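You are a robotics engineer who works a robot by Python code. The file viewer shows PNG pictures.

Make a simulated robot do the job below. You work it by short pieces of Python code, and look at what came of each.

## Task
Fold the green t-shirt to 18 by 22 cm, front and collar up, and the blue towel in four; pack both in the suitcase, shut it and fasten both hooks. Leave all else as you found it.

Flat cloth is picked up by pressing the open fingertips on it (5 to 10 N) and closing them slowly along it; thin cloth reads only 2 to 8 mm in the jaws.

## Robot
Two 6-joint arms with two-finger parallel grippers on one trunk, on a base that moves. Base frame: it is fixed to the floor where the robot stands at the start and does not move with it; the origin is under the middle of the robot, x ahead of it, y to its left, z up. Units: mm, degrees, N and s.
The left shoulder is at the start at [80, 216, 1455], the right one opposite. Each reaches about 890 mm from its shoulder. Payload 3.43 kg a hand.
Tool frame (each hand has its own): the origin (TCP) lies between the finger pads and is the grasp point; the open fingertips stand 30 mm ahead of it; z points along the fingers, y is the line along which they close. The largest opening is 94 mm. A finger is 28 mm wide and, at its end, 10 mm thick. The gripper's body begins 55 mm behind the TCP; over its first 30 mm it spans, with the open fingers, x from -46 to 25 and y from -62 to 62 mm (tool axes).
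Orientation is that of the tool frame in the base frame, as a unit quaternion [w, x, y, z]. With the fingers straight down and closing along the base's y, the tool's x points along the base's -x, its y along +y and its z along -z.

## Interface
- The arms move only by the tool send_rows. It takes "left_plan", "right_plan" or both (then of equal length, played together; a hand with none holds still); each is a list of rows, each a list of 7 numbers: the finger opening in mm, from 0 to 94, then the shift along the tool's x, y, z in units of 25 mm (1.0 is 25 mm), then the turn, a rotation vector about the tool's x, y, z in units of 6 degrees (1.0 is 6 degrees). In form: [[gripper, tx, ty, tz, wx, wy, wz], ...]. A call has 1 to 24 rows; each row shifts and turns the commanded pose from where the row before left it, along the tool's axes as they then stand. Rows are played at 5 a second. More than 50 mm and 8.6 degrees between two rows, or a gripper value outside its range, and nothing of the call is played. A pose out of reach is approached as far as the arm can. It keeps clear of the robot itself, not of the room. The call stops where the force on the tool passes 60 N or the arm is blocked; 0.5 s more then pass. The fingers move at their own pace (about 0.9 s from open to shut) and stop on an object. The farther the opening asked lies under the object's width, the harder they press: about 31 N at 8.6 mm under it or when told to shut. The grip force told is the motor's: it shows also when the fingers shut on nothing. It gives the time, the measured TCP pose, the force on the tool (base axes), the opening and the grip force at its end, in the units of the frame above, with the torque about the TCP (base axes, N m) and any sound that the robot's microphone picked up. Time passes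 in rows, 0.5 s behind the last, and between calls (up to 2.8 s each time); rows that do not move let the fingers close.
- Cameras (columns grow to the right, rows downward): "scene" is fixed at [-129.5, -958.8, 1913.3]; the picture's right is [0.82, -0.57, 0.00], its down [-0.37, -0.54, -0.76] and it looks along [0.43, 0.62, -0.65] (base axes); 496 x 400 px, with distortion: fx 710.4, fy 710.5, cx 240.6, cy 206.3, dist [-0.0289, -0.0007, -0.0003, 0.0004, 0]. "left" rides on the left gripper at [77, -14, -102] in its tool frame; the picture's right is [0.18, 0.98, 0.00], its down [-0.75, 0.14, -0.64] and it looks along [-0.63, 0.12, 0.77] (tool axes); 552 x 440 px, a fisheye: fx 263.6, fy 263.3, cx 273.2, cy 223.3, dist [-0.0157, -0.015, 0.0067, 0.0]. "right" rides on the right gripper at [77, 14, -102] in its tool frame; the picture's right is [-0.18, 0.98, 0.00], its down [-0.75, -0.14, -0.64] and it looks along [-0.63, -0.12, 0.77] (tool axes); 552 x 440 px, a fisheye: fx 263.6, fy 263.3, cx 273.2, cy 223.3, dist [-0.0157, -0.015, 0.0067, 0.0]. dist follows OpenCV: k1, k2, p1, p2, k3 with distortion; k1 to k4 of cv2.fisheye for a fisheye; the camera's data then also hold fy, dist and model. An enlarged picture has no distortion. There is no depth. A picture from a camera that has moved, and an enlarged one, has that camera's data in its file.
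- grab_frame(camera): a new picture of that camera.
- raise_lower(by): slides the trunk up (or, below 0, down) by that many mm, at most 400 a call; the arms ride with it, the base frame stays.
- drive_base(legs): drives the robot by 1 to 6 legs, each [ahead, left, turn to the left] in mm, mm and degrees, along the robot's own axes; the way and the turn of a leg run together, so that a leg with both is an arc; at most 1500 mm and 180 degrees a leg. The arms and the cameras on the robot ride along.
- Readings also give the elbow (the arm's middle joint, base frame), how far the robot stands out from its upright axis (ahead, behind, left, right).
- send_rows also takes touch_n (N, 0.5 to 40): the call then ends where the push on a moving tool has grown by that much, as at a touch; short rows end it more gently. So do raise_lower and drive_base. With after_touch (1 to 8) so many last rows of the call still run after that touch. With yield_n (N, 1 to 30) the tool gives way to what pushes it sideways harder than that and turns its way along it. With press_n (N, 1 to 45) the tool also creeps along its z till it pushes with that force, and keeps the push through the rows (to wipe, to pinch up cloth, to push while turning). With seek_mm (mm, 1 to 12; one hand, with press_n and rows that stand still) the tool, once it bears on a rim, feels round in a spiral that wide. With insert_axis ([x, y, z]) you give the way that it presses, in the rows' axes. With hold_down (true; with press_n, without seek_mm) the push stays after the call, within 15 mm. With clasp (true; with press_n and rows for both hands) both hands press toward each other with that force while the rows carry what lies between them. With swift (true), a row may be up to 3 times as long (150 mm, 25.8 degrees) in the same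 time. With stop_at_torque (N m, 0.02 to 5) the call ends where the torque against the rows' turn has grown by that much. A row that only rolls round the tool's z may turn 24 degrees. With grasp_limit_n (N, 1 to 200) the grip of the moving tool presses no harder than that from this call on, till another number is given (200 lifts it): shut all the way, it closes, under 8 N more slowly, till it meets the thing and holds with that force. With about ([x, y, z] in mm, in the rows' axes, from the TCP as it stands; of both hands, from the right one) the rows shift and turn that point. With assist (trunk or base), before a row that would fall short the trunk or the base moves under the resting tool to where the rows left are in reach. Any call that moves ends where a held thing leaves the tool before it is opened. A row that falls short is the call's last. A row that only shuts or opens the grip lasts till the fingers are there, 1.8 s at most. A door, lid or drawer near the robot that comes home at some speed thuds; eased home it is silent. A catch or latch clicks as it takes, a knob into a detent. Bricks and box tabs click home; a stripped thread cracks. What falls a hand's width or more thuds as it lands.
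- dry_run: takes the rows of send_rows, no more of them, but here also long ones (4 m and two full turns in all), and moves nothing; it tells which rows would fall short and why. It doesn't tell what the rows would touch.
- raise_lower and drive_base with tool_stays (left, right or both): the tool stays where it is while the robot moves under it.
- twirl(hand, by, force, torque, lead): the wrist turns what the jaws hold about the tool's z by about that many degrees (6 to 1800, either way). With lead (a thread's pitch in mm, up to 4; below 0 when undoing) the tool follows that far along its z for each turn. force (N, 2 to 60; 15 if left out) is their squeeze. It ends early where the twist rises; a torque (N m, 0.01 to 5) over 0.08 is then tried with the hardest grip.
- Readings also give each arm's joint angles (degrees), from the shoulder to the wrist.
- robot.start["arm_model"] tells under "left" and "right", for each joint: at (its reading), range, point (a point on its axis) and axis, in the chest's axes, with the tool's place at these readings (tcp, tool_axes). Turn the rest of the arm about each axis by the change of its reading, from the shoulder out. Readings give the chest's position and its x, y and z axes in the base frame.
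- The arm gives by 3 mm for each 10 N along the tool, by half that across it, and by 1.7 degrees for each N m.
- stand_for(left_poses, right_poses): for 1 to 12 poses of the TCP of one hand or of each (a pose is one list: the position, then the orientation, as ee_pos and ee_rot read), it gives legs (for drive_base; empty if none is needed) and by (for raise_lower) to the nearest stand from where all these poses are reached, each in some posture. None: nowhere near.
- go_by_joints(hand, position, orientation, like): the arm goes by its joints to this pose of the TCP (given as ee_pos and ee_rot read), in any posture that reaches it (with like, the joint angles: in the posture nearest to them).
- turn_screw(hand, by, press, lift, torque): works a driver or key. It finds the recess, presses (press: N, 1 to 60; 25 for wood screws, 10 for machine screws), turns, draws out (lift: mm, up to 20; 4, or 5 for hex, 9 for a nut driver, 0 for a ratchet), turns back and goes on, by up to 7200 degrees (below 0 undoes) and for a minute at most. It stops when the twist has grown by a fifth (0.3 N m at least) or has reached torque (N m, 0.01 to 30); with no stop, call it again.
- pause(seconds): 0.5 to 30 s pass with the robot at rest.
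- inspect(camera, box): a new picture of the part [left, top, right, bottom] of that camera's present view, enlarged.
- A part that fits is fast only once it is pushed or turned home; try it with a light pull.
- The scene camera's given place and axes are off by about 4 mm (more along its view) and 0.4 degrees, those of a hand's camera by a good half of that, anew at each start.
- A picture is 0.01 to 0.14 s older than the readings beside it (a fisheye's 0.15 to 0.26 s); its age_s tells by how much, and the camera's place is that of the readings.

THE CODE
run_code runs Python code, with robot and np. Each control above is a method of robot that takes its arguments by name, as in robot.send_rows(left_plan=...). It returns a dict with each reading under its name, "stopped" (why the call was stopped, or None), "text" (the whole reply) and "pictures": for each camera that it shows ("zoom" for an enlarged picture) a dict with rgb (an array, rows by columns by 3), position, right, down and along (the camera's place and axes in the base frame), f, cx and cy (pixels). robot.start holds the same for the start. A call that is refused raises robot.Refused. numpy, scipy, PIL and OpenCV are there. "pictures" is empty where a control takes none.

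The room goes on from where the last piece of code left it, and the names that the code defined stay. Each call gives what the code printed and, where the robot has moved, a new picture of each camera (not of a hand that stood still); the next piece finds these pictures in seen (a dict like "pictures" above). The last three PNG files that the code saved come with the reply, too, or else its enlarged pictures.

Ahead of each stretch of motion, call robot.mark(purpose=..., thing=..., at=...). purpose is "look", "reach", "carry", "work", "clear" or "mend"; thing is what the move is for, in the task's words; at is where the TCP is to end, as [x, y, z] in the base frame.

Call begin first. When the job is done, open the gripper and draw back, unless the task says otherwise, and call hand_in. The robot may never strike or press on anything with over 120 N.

Request:
begin()

```text
The code runs in /workdir/runs/start0.
clock: 0.0
left_ee_pos: [542.1, 164.8, 1004.5]
left_ee_rot: [0.0, 0.0, 1.0, 0.0]
left_force: [0.0, 0.0, 0.0]
left_torque: [0.0, 0.0, 0.0]
left_opening: 94.1
left_gripper_force: 0.1
left_joint angles: [-6.3, 19.6, 0.0, 92.4, 0.0, -112.0, 6.2]
left_elbow: [235.0, 199.0, 1125.1]
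right_ee_pos: [383.2, -256.0, 976.9]
right_ee_rot: [0.0, 0.0, 1.0, 0.0]
right_force: [0.0, 0.0, 0.0]
right_torque: [0.0, 0.0, 0.0]
right_opening: 94.1
right_gripper_force: 0.0
right_joint angles: [7.6, -5.9, 0.0, 119.3, 0.0, -113.4, -7.6]
right_elbow: [80.0, -216.0, 1090.0]
trunk travel left (down, up): [-786.0, 54.0]
robot x, y, heading: [1.8, 1.9, 0.2]
stands out: [590.0, 390.0, 370.0, 370.0]
chest position: [0.3, -0.0, 1454.3]
chest axes: [[1.0, 0.0, -0.0002], [0.0, 1.0, 0.0], [0.0002, 0.0, 1.0]]
at 0 s; pictures: scene, right, left
```

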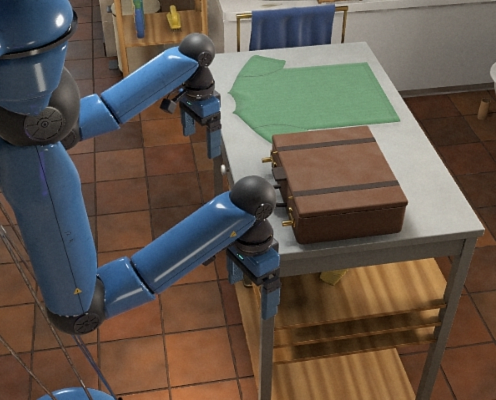

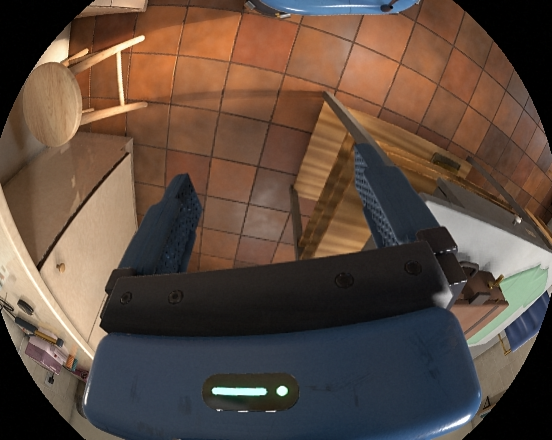

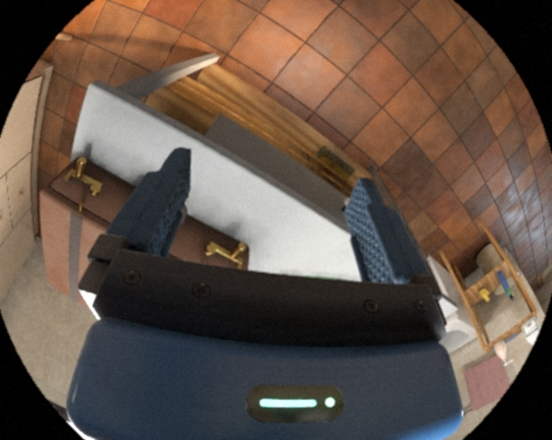

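```python
import json
print(robot.start.keys())
for k,v in robot.start.items():
    if k not in ('pictures','text'):
        print(k, v)
for k,p in robot.start['pictures'].items():
    print(k,{a:(b if a!='rgb' else b.shape) for a,b in p.items()})
r=robot.inspect(camera='scene', box=[200,0,496,250])
print(r['text'])
r=robot.inspect(camera='scene', box=[250,115,420,255])
r=robot.inspect(camera='scene', box=[215,0,415,160])
print({a:(b if a!='rgb' else b.shape) for a,b in r['pictures']['zoom'].items()})
```

```text
dict_keys(['stopped', 'text', 'clock', 'left_ee_pos', 'left_ee_rot', 'left_force', 'left_torque', 'left_opening', 'left_gripper_force', 'left_joint angles', 'left_elbow', 'right_ee_pos', 'right_ee_rot', 'right_force', 'right_torque', 'right_opening', 'right_gripper_force', 'right_joint angles', 'right_elbow', 'trunk travel left (down, up)', 'robot x, y, heading', 'stands out', 'chest position', 'chest axes', 'pictures', 'arm_model'])
stopped None
clock 0.0
left_ee_pos [542.1, 164.8, 1004.5]
left_ee_rot [0.0, 0.0, 1.0, 0.0]
left_force [0.0, 0.0, 0.0]
left_torque [0.0, 0.0, 0.0]
left_opening 94.1
left_gripper_force 0.1
left_joint angles [-6.3, 19.6, 0.0, 92.4, 0.0, -112.0, 6.2]
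left_elbow [235.0, 199.0, 1125.1]
right_ee_pos [383.2, -256.0, 976.9]
right_ee_rot [0.0, 0.0, 1.0, 0.0]
right_force [0.0, 0.0, 0.0]
right_torque [0.0, 0.0, 0.0]
right_opening 94.1
right_gripper_force 0.0
right_joint angles [7.6, -5.9, 0.0, 119.3, 0.0, -113.4, -7.6]
right_elbow [80.0, -216.0, 1090.0]
trunk travel left (down, up) [-786.0, 54.0]
robot x, y, heading [1.8, 1.9, 0.2]
stands out [590.0, 390.0, 370.0, 370.0]
chest position [0.3, -0.0, 1454.3]
chest axes [[1.0, 0.0, -0.0002], [0.0, 1.0, 0.0], [0.0002, 0.0, 1.0]]
arm_model {'left': {'at': [-6.28, 19.57, 0.0, 92.39, 0.01, -111.95, 6.24], 'range': [[-107.0, 107.0], [-66.0, 124.0], [0.0, 0.0], [2.0, 147.0], [-164.0, 164.0], [-115.0, 115.0], [-172.0, 172.0]], 'point': [[79.7, 215.7, 102.1], [79.7, 215.7, 0.2], [115.9, 211.7, -102.2], [235.1, 198.6, -328.9], [342.5, 186.8, -325.2], [541.6, 164.9, -244.3], [541.6, 164.8, -314.3]], 'axis': [[-0.0002, 0.0, 1.0], [-0.1093, -0.994, 0.0], [0.0, 0.0, 0.0], [-0.1093, -0.994, 0.0], [-0.9218, 0.1014, -0.3742], [-0.1094, -0.994, 0.0002], [-0.0003, 0.0002, 1.0]], 'slides': [False, False, False, False, False, False, False], 'tcp': [541.7, 164.8, -449.3], 'tool_axes': [[-1.0, 0.0008, -0.0003], [0.0008, 1.0, -0.0002], [0.0003, -0.0002, -1.0]]}, 'right': {'at': [7.6, -5.91, 0.0, 119.28, 0.01, -113.37, -7.61], 'range': [[-107.0, 107.0], [-66.0, 124.0], [0.0, 0.0], [2.0, 147.0], [-164.0, 164.0], [-115.0, 115.0], [-172.0, 172.0]], 'point': [[79.7, -215.6, 102.1], [79.7, -215.6, 0.2], [68.6, -214.1, -107.9], [79.3, -215.5, -364.1], [186.3, -229.8, -357.7], [382.8, -256.0, -272.0], [382.8, -256.0, -342.0]], 'axis': [[0.0002, 0.0, -1.0], [-0.1322, -0.9912, 0.0], [0.0, 0.0, 0.0], [-0.1322, -0.9912, 0.0], [0.9098, -0.1213, 0.3969], [-0.1321, -0.9912, -0.0001], [0.0003, 0.0001, -1.0]], 'slides':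 [False, False, False, False, False, False, False], 'tcp': [382.9, -256.0, -477.0], 'tool_axes': [[-1.0, -0.0003, -0.0003], [-0.0003, 1.0, 0.0001], [0.0003, 0.0001, -1.0]]}}
scene {'position': array([-129.5, -958.8, 1913.3]), 'right': array([ 0.8234, -0.5675,  0.    ]), 'down': array([-0.3698, -0.5365, -0.7585]), 'along': array([ 0.4305,  0.6246, -0.6516]), 'f': 710.4, 'cx': 240.6, 'cy': 206.3, 'fy': 710.5, 'dist': array([-0.0289, -0.0007, -0.0003,  0.0004,  0.    ]), 'model': 'radial', 'age_s': 0.056, 'rgb': (400, 496, 3)}
right {'position': array([ 306.4, -241.3, 1078.3]), 'right': array([1.836e-01, 9.830e-01, 4.000e-04]), 'down': array([ 0.7538, -0.1411,  0.6418]), 'along': array([ 0.6309, -0.1175, -0.7669]), 'f': 263.6, 'cx': 273.2, 'cy': 223.3, 'fy': 263.3, 'dist': array([-0.0157, -0.015 ,  0.0067,  0.    ]), 'model': 'fisheye', 'age_s': 0.198, 'rgb': (440, 552, 3)}
left {'position': array([ 464.7,  150.4, 1106.3]), 'right': array([-1.835e-01,  9.830e-01,  4.000e-04]), 'down': array([0.7538, 0.1405, 0.6419]), 'along': array([ 0.631 ,  0.1182, -0.7668]), 'f': 263.6, 'cx': 273.2, 'cy': 223.3, 'fy': 263.3, 'dist': array([-0.0157, -0.015 ,  0.0067,  0.    ]), 'model': 'fisheye', 'age_s': 0.222, 'rgb': (440, 552, 3)}
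1.57 times; it has an f, cx and cy of its own
{'position': array([-129.5, -958.8, 1913.3]), 'right': array([ 0.8234, -0.5675,  0.    ]), 'down': array([-0.3698, -0.5365, -0.7585]), 'along': array([ 0.4305,  0.6246, -0.6516]), 'f': 1741.8, 'cx': 64.8, 'cy': 507.6, 'age_s': 0.056, 'rgb': (394, 496, 3)}
at 0 s; pictures: 002_zoom.png, 003_zoom.png, 004_zoom.png
```

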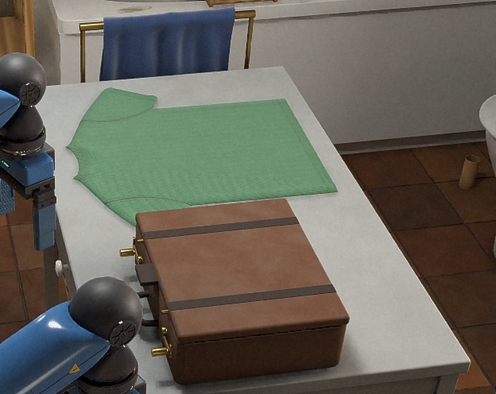

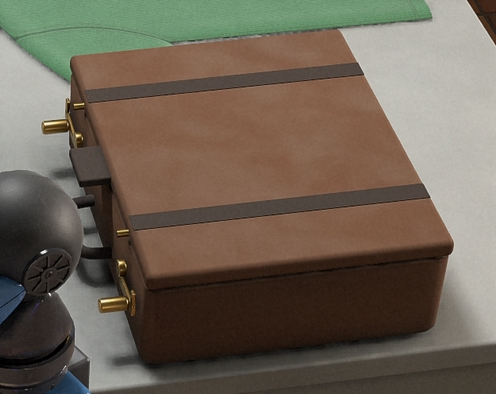

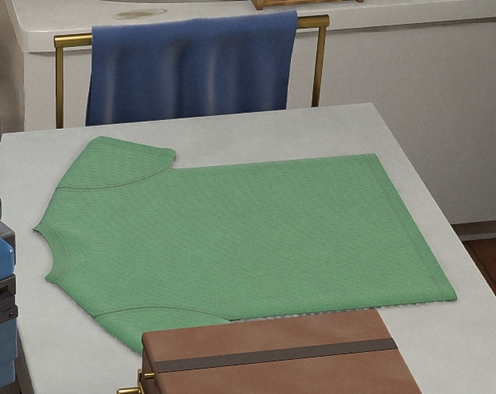

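```python
import cv2
from PIL import Image
def save(p,name,scale=1):
    im=Image.fromarray(p['rgb'] if isinstance(p,dict) else p)
    if scale!=1: im=im.resize((int(im.width*scale),int(im.height*scale)),Image.LANCZOS)
    im.save(name)
Z={}
def zoom(cam,box,name=None,scale=2):
    r=robot.inspect(camera=cam,box=box); p=r['pictures']['zoom']
    if name: save(p,name+'.png',scale); Z[name]=p
    return p
zoom('scene',[255,140,325,245],'a')
zoom('left',[40,140,280,290],'b')
zoom('scene',[220,45,310,150],'c')
```

```text
at 0 s; pictures: a.png, b.png, c.png
```

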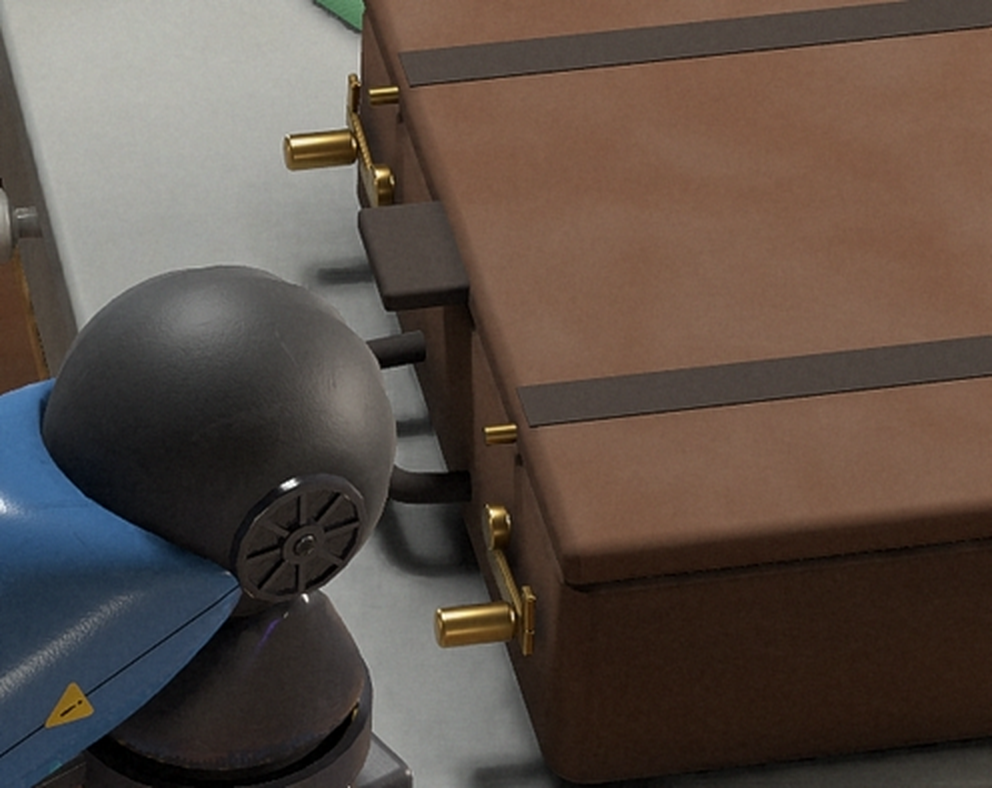

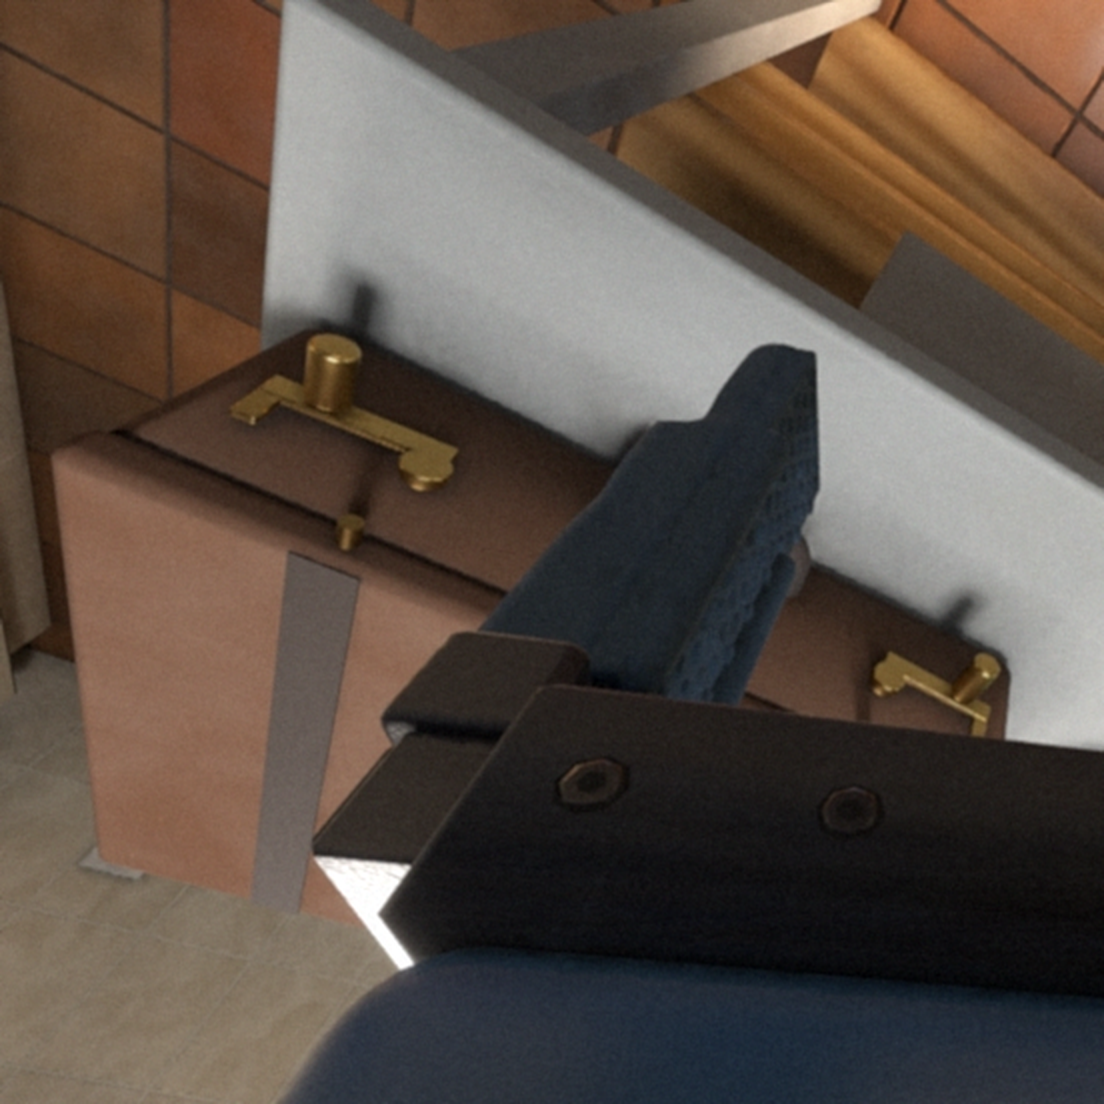

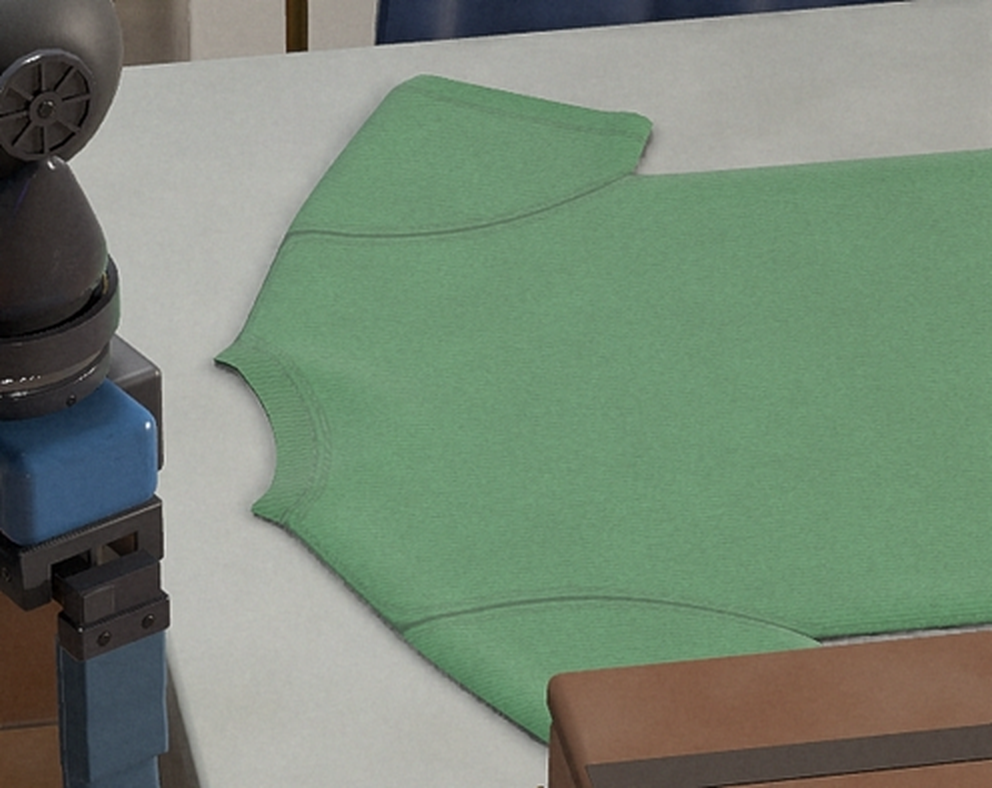

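```python
def ray(p,u,v):
    f=p['f']; fy=p.get('fy',f)
    m=p.get('model',None)
    if m is None or 'dist' not in p:
        x=(u-p['cx'])/f; y=(v-p['cy'])/fy
    else:
        K=np.array([[f,0,p['cx']],[0,fy,p['cy']],[0,0,1]])
        pt=np.array([[[u,v]]],float)
        if m=='fisheye':
            xd=(u-p['cx'])/f; yd=(v-p['cy'])/fy; td=np.hypot(xd,yd); k=p['dist']; t=td
            for _ in range(20):
                t=td/(1+k[0]*t**2+k[1]*t**4+k[2]*t**6+k[3]*t**8)
            d=np.cos(t)*p['along']+np.sin(t)*(xd*p['right']+yd*p['down'])/max(td,1e-9)
            return np.array(p['position'],float), d/np.linalg.norm(d)
        x,y=cv2.undistortPoints(pt,K,np.array(p['dist'],float))[0,0]
    d=p['along']+x*p['right']+y*p['down']
    return np.array(p['position'],float), d/np.linalg.norm(d)
def onz(p,u,v,z):
    o,d=ray(p,u,v); return o+d*(z-o[2])/d[2]
def tri(*obs):
    A=np.zeros((3,3));b=np.zeros(3);R=[]
    for p,u,v in obs:
        o,d=ray(p,u,v);M=np.eye(3)-np.outer(d,d);A+=M;b+=M@o;R.append((o,d))
    X=np.linalg.solve(A,b)
    return X,[round(float(np.linalg.norm(np.cross(X-o,d))),1) for o,d in R]
def proj(p,X):
    X=np.atleast_2d(np.array(X,float))-p['position']
    c=np.stack([X@p['right'],X@p['down'],X@p['along']],1)
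    f=p['f'];fy=p.get('fy',f);m=p.get('model')
    if m=='fisheye':
        r=np.hypot(c[:,0],c[:,1]);t=np.arctan2(r,c[:,2]);k=p['dist']
        td=t*(1+k[0]*t**2+k[1]*t**4+k[2]*t**6+k[3]*t**8)
        x=c[:,0]/np.maximum(r,1e-9)*td;y=c[:,1]/np.maximum(r,1e-9)*td
    else:
        x=c[:,0]/c[:,2];y=c[:,1]/c[:,2]
        if m=='radial':
            k1,k2,p1,p2,k3=p['dist'];r2=x*x+y*y;g=1+k1*r2+k2*r2**2+k3*r2**3
            x,y=x*g+2*p1*x*y+p2*(r2+2*x*x), y*g+p1*(r2+2*y*y)+2*p2*x*y
    return np.stack([x*f+p['cx'],y*fy+p['cy']],1)
np.set_printoptions(precision=1,suppress=True,linewidth=150)
def s2(name,u,v,sc=2): return (Z[name],(u+.5)/sc-.5,(v+.5)/sc-.5)
print('knob R',tri(s2('a',440,628),s2('b',335,348)))
print('knob L',tri(s2('a',288,151),s2('b',987,665)))
print('pin R',tri(s2('a',486,435),s2('b',350,523)))
print('pivot R',tri(s2('a',491,527),s2('b',428,464)))
print('pivot L',tri(s2('a',378,187),s2('b',890,672)))
print('lid corner',tri(s2('a',568,560),s2('b',57,457)))
zoom('scene',[230,200,496,400],'d')
zoom('right',[400,170,552,370],'e')
zoom('left',[240,130,500,330],'f')
```

```text
knob R (array([604.8, -56.7, 868. ]), [0.8, 0.8])
knob L (array([702.7, 154.8, 870. ]), [0.9, 0.9])
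pin R (array([635.7, -35.2, 912.3]), [0.8, 0.8])
pivot R (array([638.5, -36.2, 875.6]), [0.4, 0.4])
pivot L (array([709.8, 116.3, 875.3]), [0.0, 0.0])
lid corner (array([619.1, -96.4, 918.2]), [2.7, 2.7])
at 0 s; pictures: d.png, e.png, f.png
```

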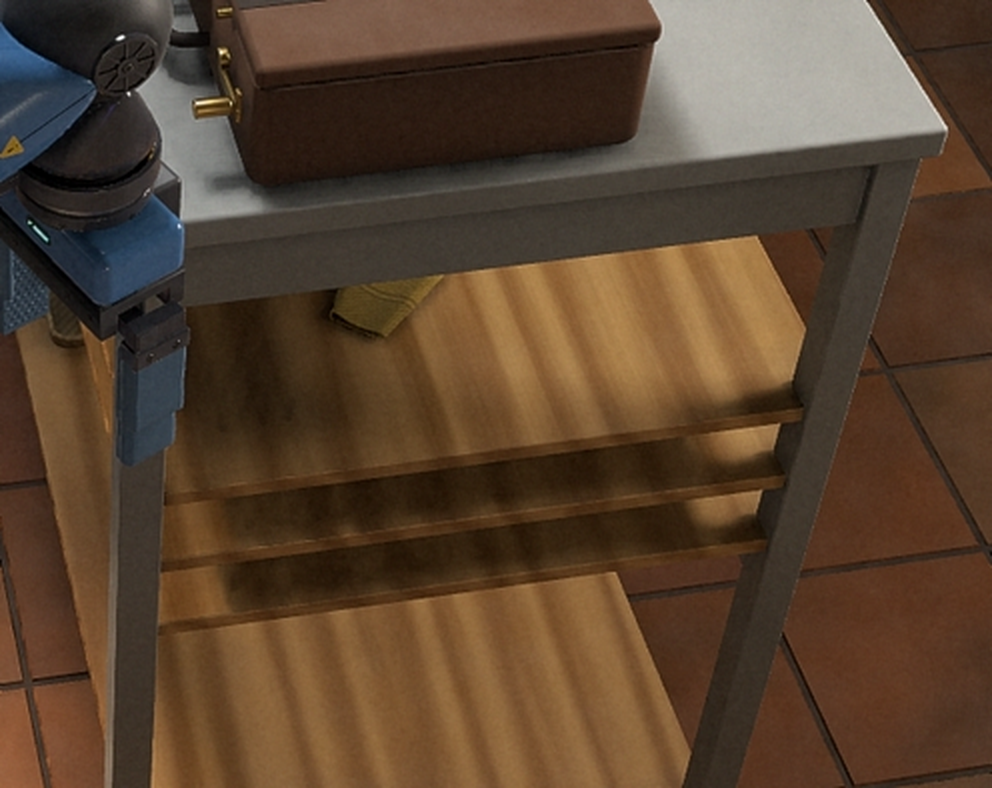

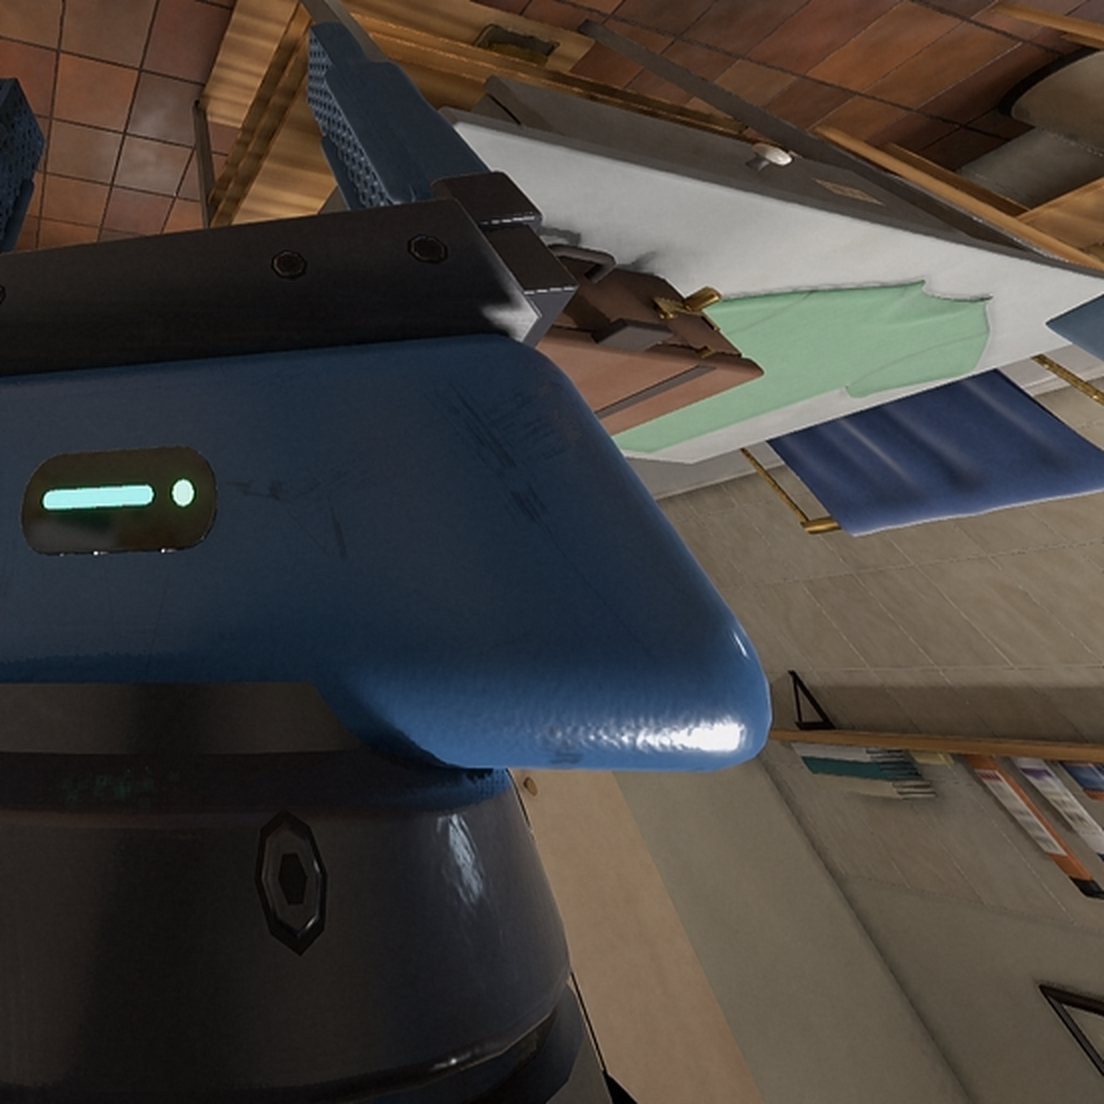

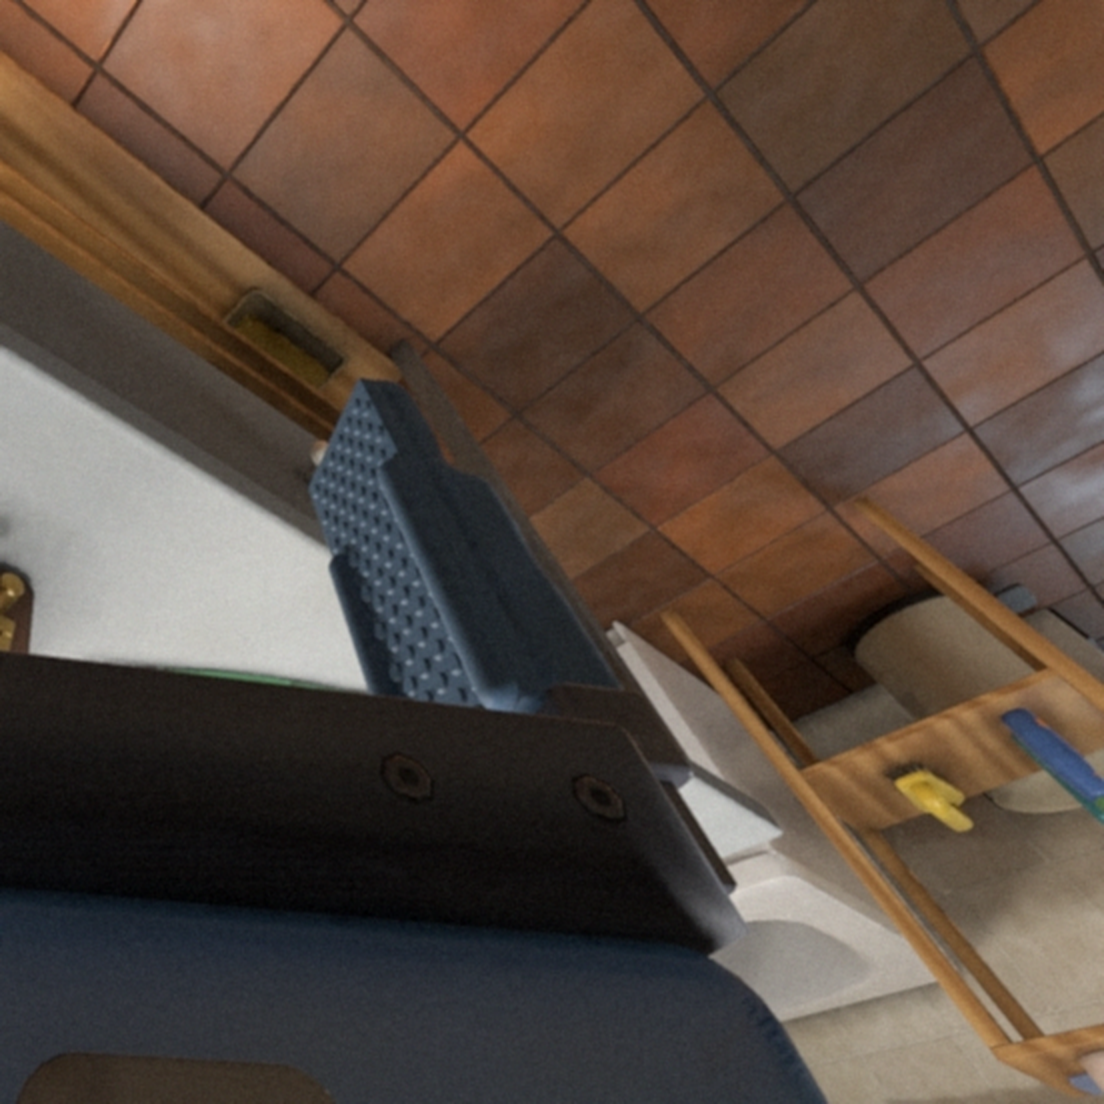

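```python
zoom('scene',[225,0,375,120],'g')
zoom('scene',[300,30,430,135],'h')
zoom('right',[490,255,552,360],'i')
print('collar R',tri(s2('c',254,513),s2('e',922,281)))
print('collar L',tri(s2('c',216,360),s2('e',992,297)))
print('sleeve L',tri(s2('c',652,124),s2('e',848,395)))
```

```text
collar R (array([801.7, 428.3, 820. ]), [1.6, 1.6])
collar L (array([850.8, 527.8, 818.6]), [1.2, 1.2])
sleeve L (array([1103.3,  577.5,  817.4]), [3.1, 3.1])
at 0 s; pictures: g.png, h.png, i.png
```

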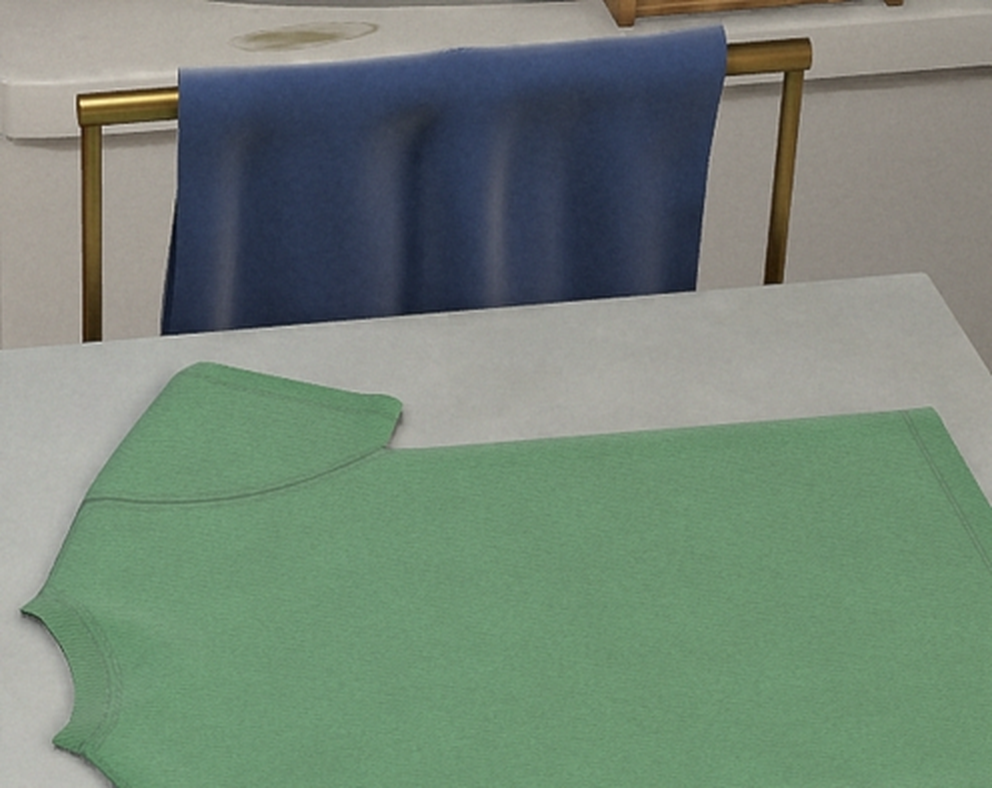

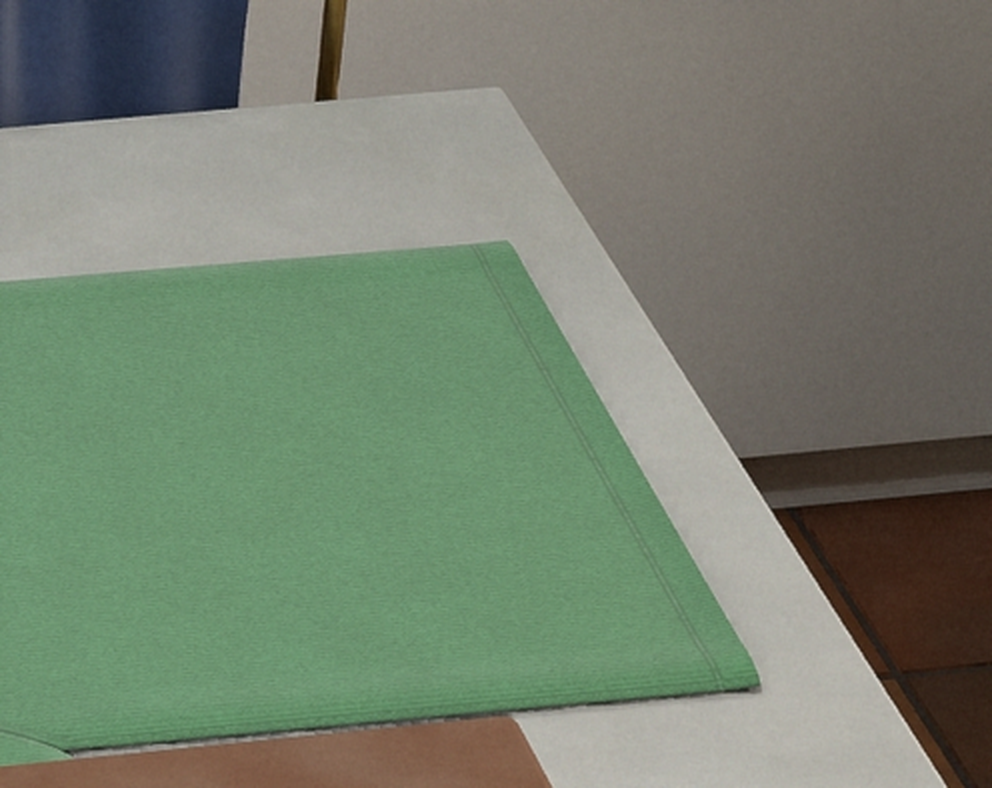

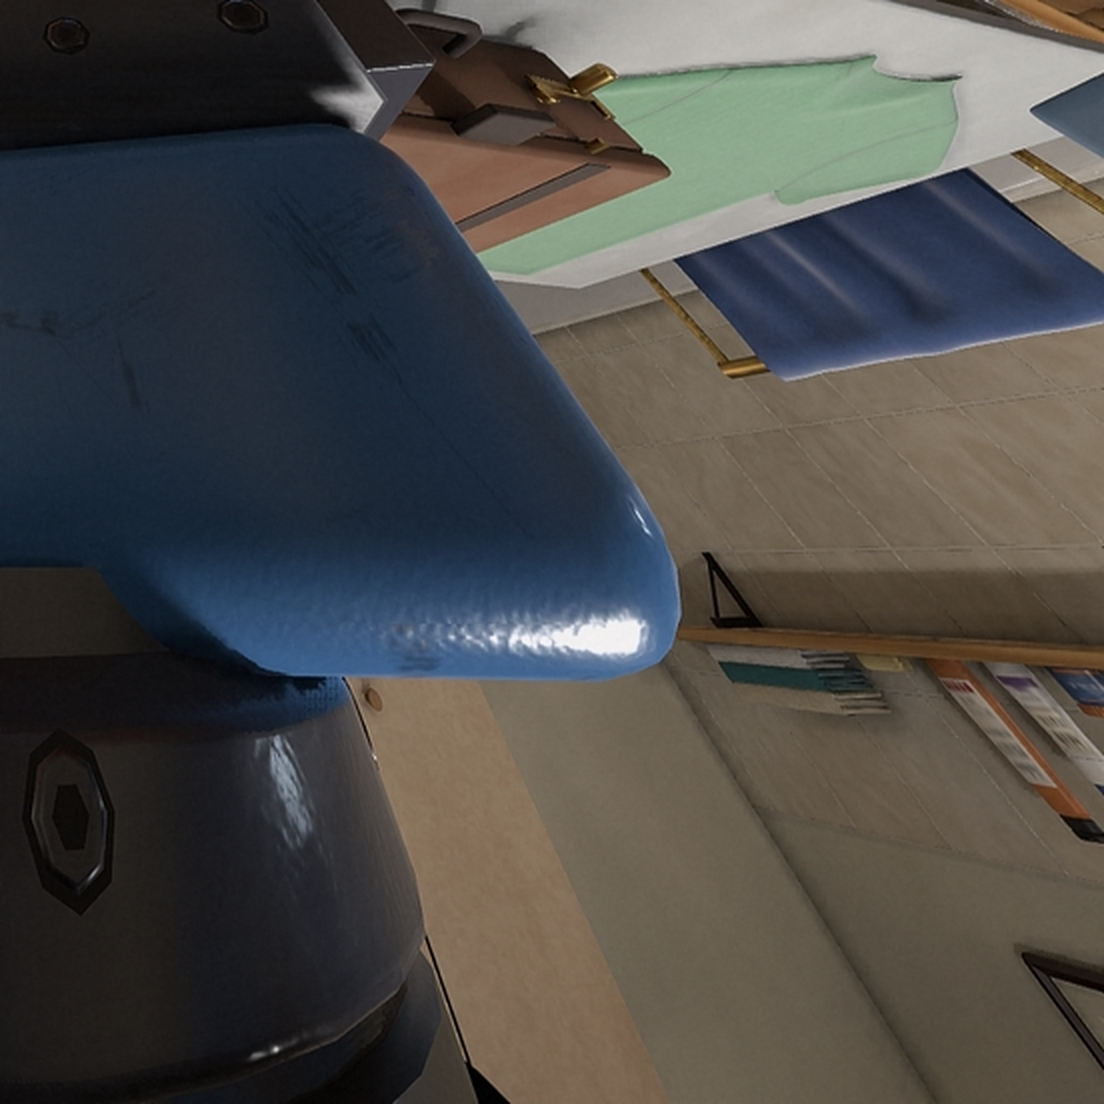

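```python
print('table far-left',tri(s2('h',500,88),s2('i',582,287)))
print('rail far end',tri(s2('g',808,53),s2('i',722,368)))
print('towel far top',tri(s2('g',724,27),s2('i',785,380)))
print('hem L',tri(s2('h',509,241),s2('i',528,274)))
zt=815
c_fl=onz(*s2('h',500,88),zt); c_fr=onz(*s2('d',946,128),zt); c_nr=onz(*s2('b',283,-2),zt)
print(c_fl,c_fr,c_nr, onz(*s2('b',1100,490),zt), onz(*s2('d',185,222),zt), onz(*s2('g',0,350),zt))
d=c_fl-c_fr; print(np.degrees(np.arctan2(d[1],d[0])),np.linalg.norm(d))
d=c_fr-c_nr; print(np.degrees(np.arctan2(d[1],d[0])),np.linalg.norm(d))
```

```text
table far-left (array([1402.2,  542.8,  812.7]), [1.4, 1.4])
rail far end (array([1368.5,  603.2,  913.5]), [4.7, 4.7])
towel far top (array([1325.7,  619.8,  932.6]), [3.5, 3.5])
hem L (array([1303.3,  425.7,  820.4]), [4.9, 4.9])
[1399.3  541.7  815. ] [1012.  -288.2  815. ] [524.3 -75.5 815. ] [646.  191.9 815. ] [575.6 -87.7 815. ] [977.1 737.8 815. ]
64.97975280434937 915.7848283927959
-23.562628641999336 532.0502585972915
at 0 s; pictures: none, as the robot has not moved
```

```python
TH=np.radians(-25.0)
EU=np.array([np.cos(TH),np.sin(TH),0]);EV=np.array([-np.sin(TH),np.cos(TH),0]);EZ=np.array([0,0,1.])
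O=np.array([524.,-62.,0])
def W(u,v,z): return O+u*EU+v*EV+z*EZ
def T(X): X=np.array(X,float)-O; return np.array([X@EU,X@EV,X[2]])
for n,X in [('fl',c_fl),('fr',c_fr),('nr',c_nr),('knobR',[604.8,-56.7,868]),('knobL',[702.7,154.8,870]),('pinR',[635.7,-35.2,912.3]),('pivR',[638.5,-36.2,875.6]),('pivL',[709.8,116.3,875.3]),('lid',[619.1,-96.4,918.2]),('rail',[1368.5,603.2,913.5]),('tow',[1325.7,619.8,932.6]),('robot',[0,0,0])]:
    print(n,T(X))
def topview(pics,z,ur=(-60,600),vr=(-40,1060),s=1.0,name='top.png',grid=50,marks=()):
    # picture: up = +u, left = +v
    H=int((ur[1]-ur[0])*s);Wd=int((vr[1]-vr[0])*s)
    uu=ur[1]-(np.arange(H)+.5)/s; vv=vr[1]-(np.arange(Wd)+.5)/s
    U,V=np.meshgrid(uu,vv,indexing='ij')
    P=O+U[...,None]*EU+V[...,None]*EV+z*EZ
    out=np.zeros((H,Wd,3),np.uint8)
    if isinstance(pics,dict): pics=[pics]
    for p in pics:
        q=proj(p,P.reshape(-1,3)).reshape(H,Wd,2).astype(np.float32)
        h,w=p['rgb'].shape[:2]
        ok=(q[...,0]>=0)&(q[...,0]<=w-1)&(q[...,1]>=0)&(q[...,1]<=h-1)
        if p.get('model')!='fisheye': ok&=((P-p['position'])@p['along']>0)
        im=cv2.remap(p['rgb'],q[...,0],q[...,1],cv2.INTER_CUBIC)
        out[ok]=im[ok]
    raw=out.copy()
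    if grid:
        ov=out.copy()
        for u in range(int(np.ceil(ur[0]/grid))*grid,int(ur[1]),grid):
            y=int((ur[1]-u)*s); cv2.line(ov,(0,y),(Wd,y),(255,255,0),1)
        for v in range(int(np.ceil(vr[0]/grid))*grid,int(vr[1]),grid):
            x=int((vr[1]-v)*s); cv2.line(ov,(x,0),(x,H),(255,255,0),1)
        out=cv2.addWeighted(ov,.3,out,.7,0)
        for u in range(int(np.ceil(ur[0]/grid))*grid,int(ur[1]),grid):
            cv2.putText(out,str(u),(2,int((ur[1]-u)*s)-2),0,.4,(255,255,0),1)
        for v in range(int(np.ceil(vr[0]/grid))*grid,int(vr[1]),grid):
            cv2.putText(out,str(v),(int((vr[1]-v)*s)+2,12),0,.4,(255,255,0),1)
    for m in marks:
        cv2.circle(out,(int((vr[1]-m[1])*s),int((ur[1]-m[0])*s)),4,(255,0,0),1)
    if name: Image.fromarray(out).save(name)
    return raw
def tiles(x0,y0,x1,y1,nx,ny):
    L=[]
    for i in range(nx):
        for j in range(ny):
            a=x0+(x1-x0)*i/nx;b=y0+(y1-y0)*j/ny
            L.append(zoom('scene',[int(max(a-3,0)),int(max(b-3,0)),int(min(a+(x1-x0)/nx+3,496)),int(min(b+(y1-y0)/ny+3,400))]))
    return L
S0=robot.start['pictures']['scene']
TL=tiles(205,30,445,190,2,2)
topview([S0]+TL,818,s=1.2)
topview([S0]+TL,922,ur=(0,450),vr=(-40,400),s=2,name='top2.png');
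```

```text
fl [538.1 917.  815. ]
fr [537.8   1.2 815. ]
nr [  5.9 -12.1 815. ]
knobR [ 71.  39. 868.]
knobL [ 70.3 272.  870. ]
pinR [ 89.9  71.5 912.3]
pivR [ 92.9  71.8 875.6]
pivL [ 93.  240.1 875.3]
lid [100.7   9.  918.2]
rail [484.3 959.8 913.5]
tow [438.4 956.7 932.6]
robot [-501.1 -165.3    0. ]
at 0 s; pictures: top.png, top2.png
```

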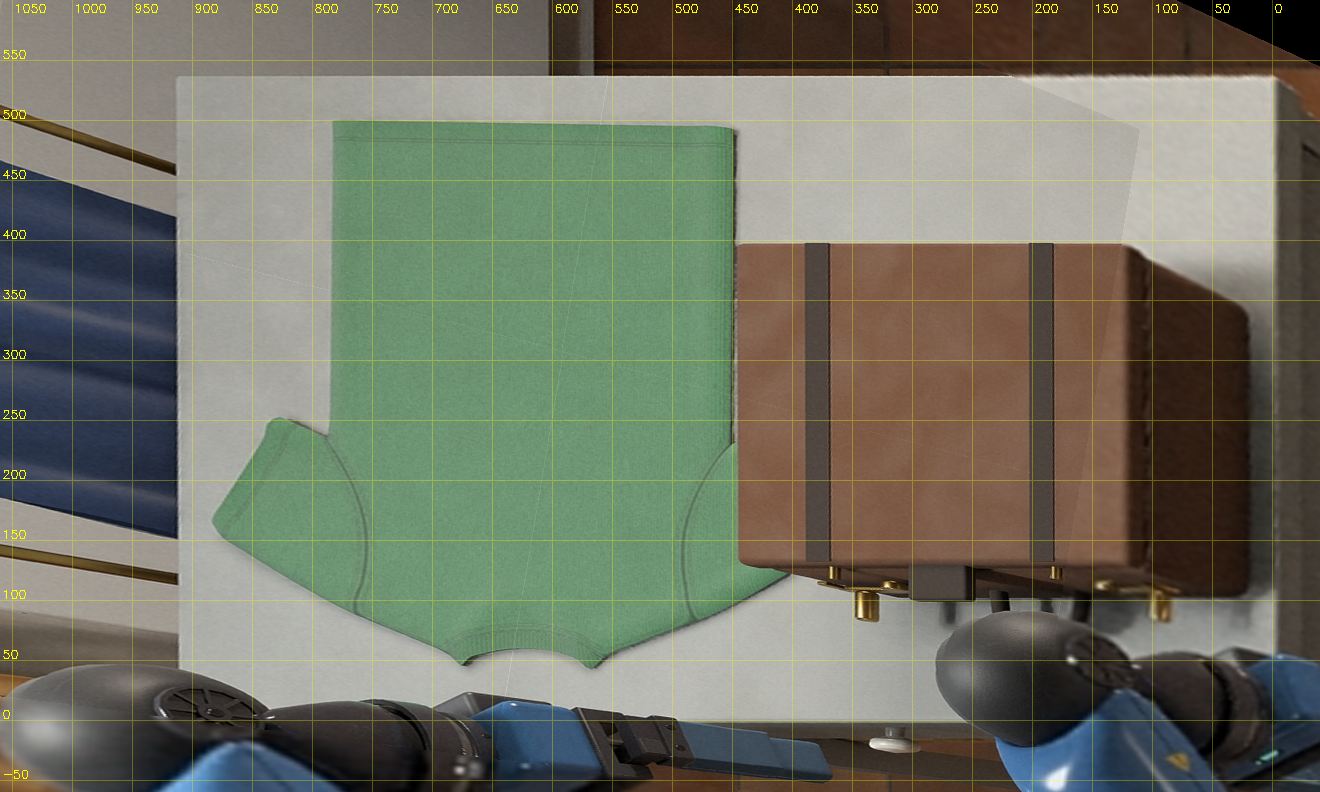

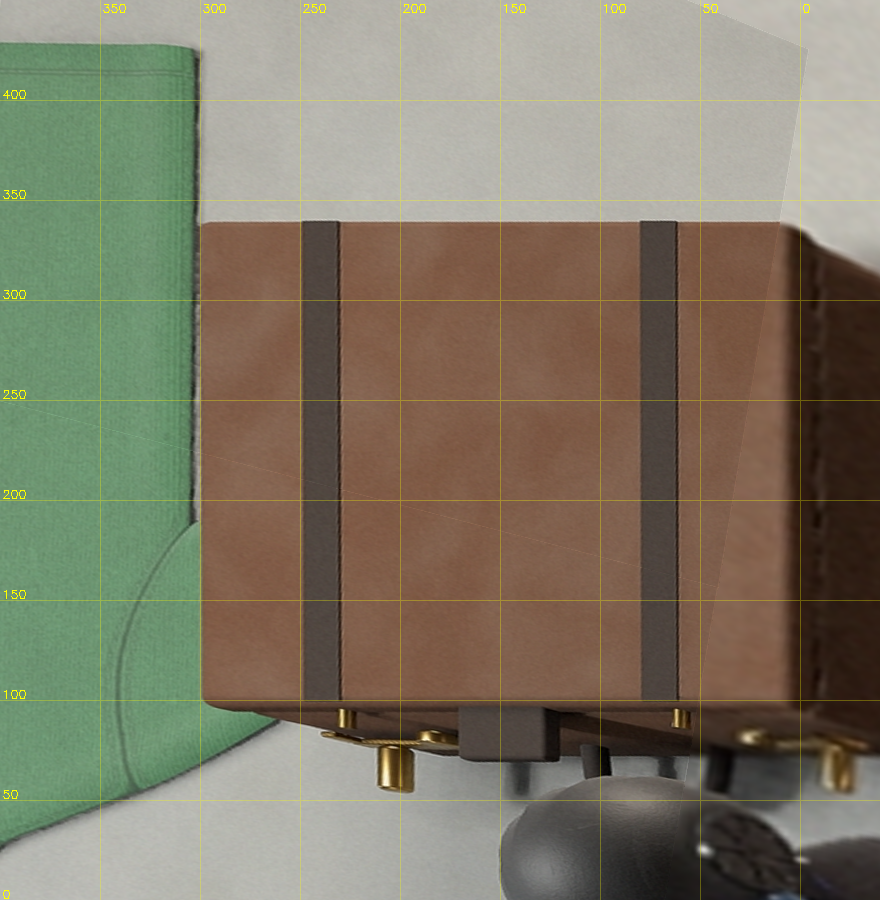

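```python
zoom('right',[215,0,455,110],'a')
zoom('scene',[0,280,150,400],'b')
print(robot.stand_for.__doc__)
from scipy.spatial.transform import Rotation as Rot, Slerp
def q2R(q): return Rot.from_quat([q[1],q[2],q[3],q[0]]).as_matrix()
def R2q(R):
    x,y,z,w=Rot.from_matrix(R).as_quat(); return [float(w),float(x),float(y),float(z)]
R0=q2R([0,0,1,0])
def Rz(a): return Rot.from_euler('z',a,degrees=True).as_matrix()
Rt=Rz(-25)@R0
for u in (300,480):
    print(robot.stand_for(left_poses=[list(W(170,850,845))+R2q(Rt)],right_poses=[list(W(u,760,845))+R2q(Rt)]))
R1=robot.start['pictures']['right']
topview(R1,0,ur=(-900,700),vr=(-900,900),s=.55,grid=100,name='top.png');
```

```text
None
{'stopped': None, 'text': 'legs: [[600.0, 675.0, 0.0]]\nby: -100.0', 'legs': [[600.0, 675.0, 0.0]], 'by': -100.0, 'pictures': {}}
{'stopped': None, 'text': 'legs: None\nby: None', 'legs': None, 'by': None, 'pictures': {}}
at 0 s; pictures: scene, a.png, b.png, top.png
```

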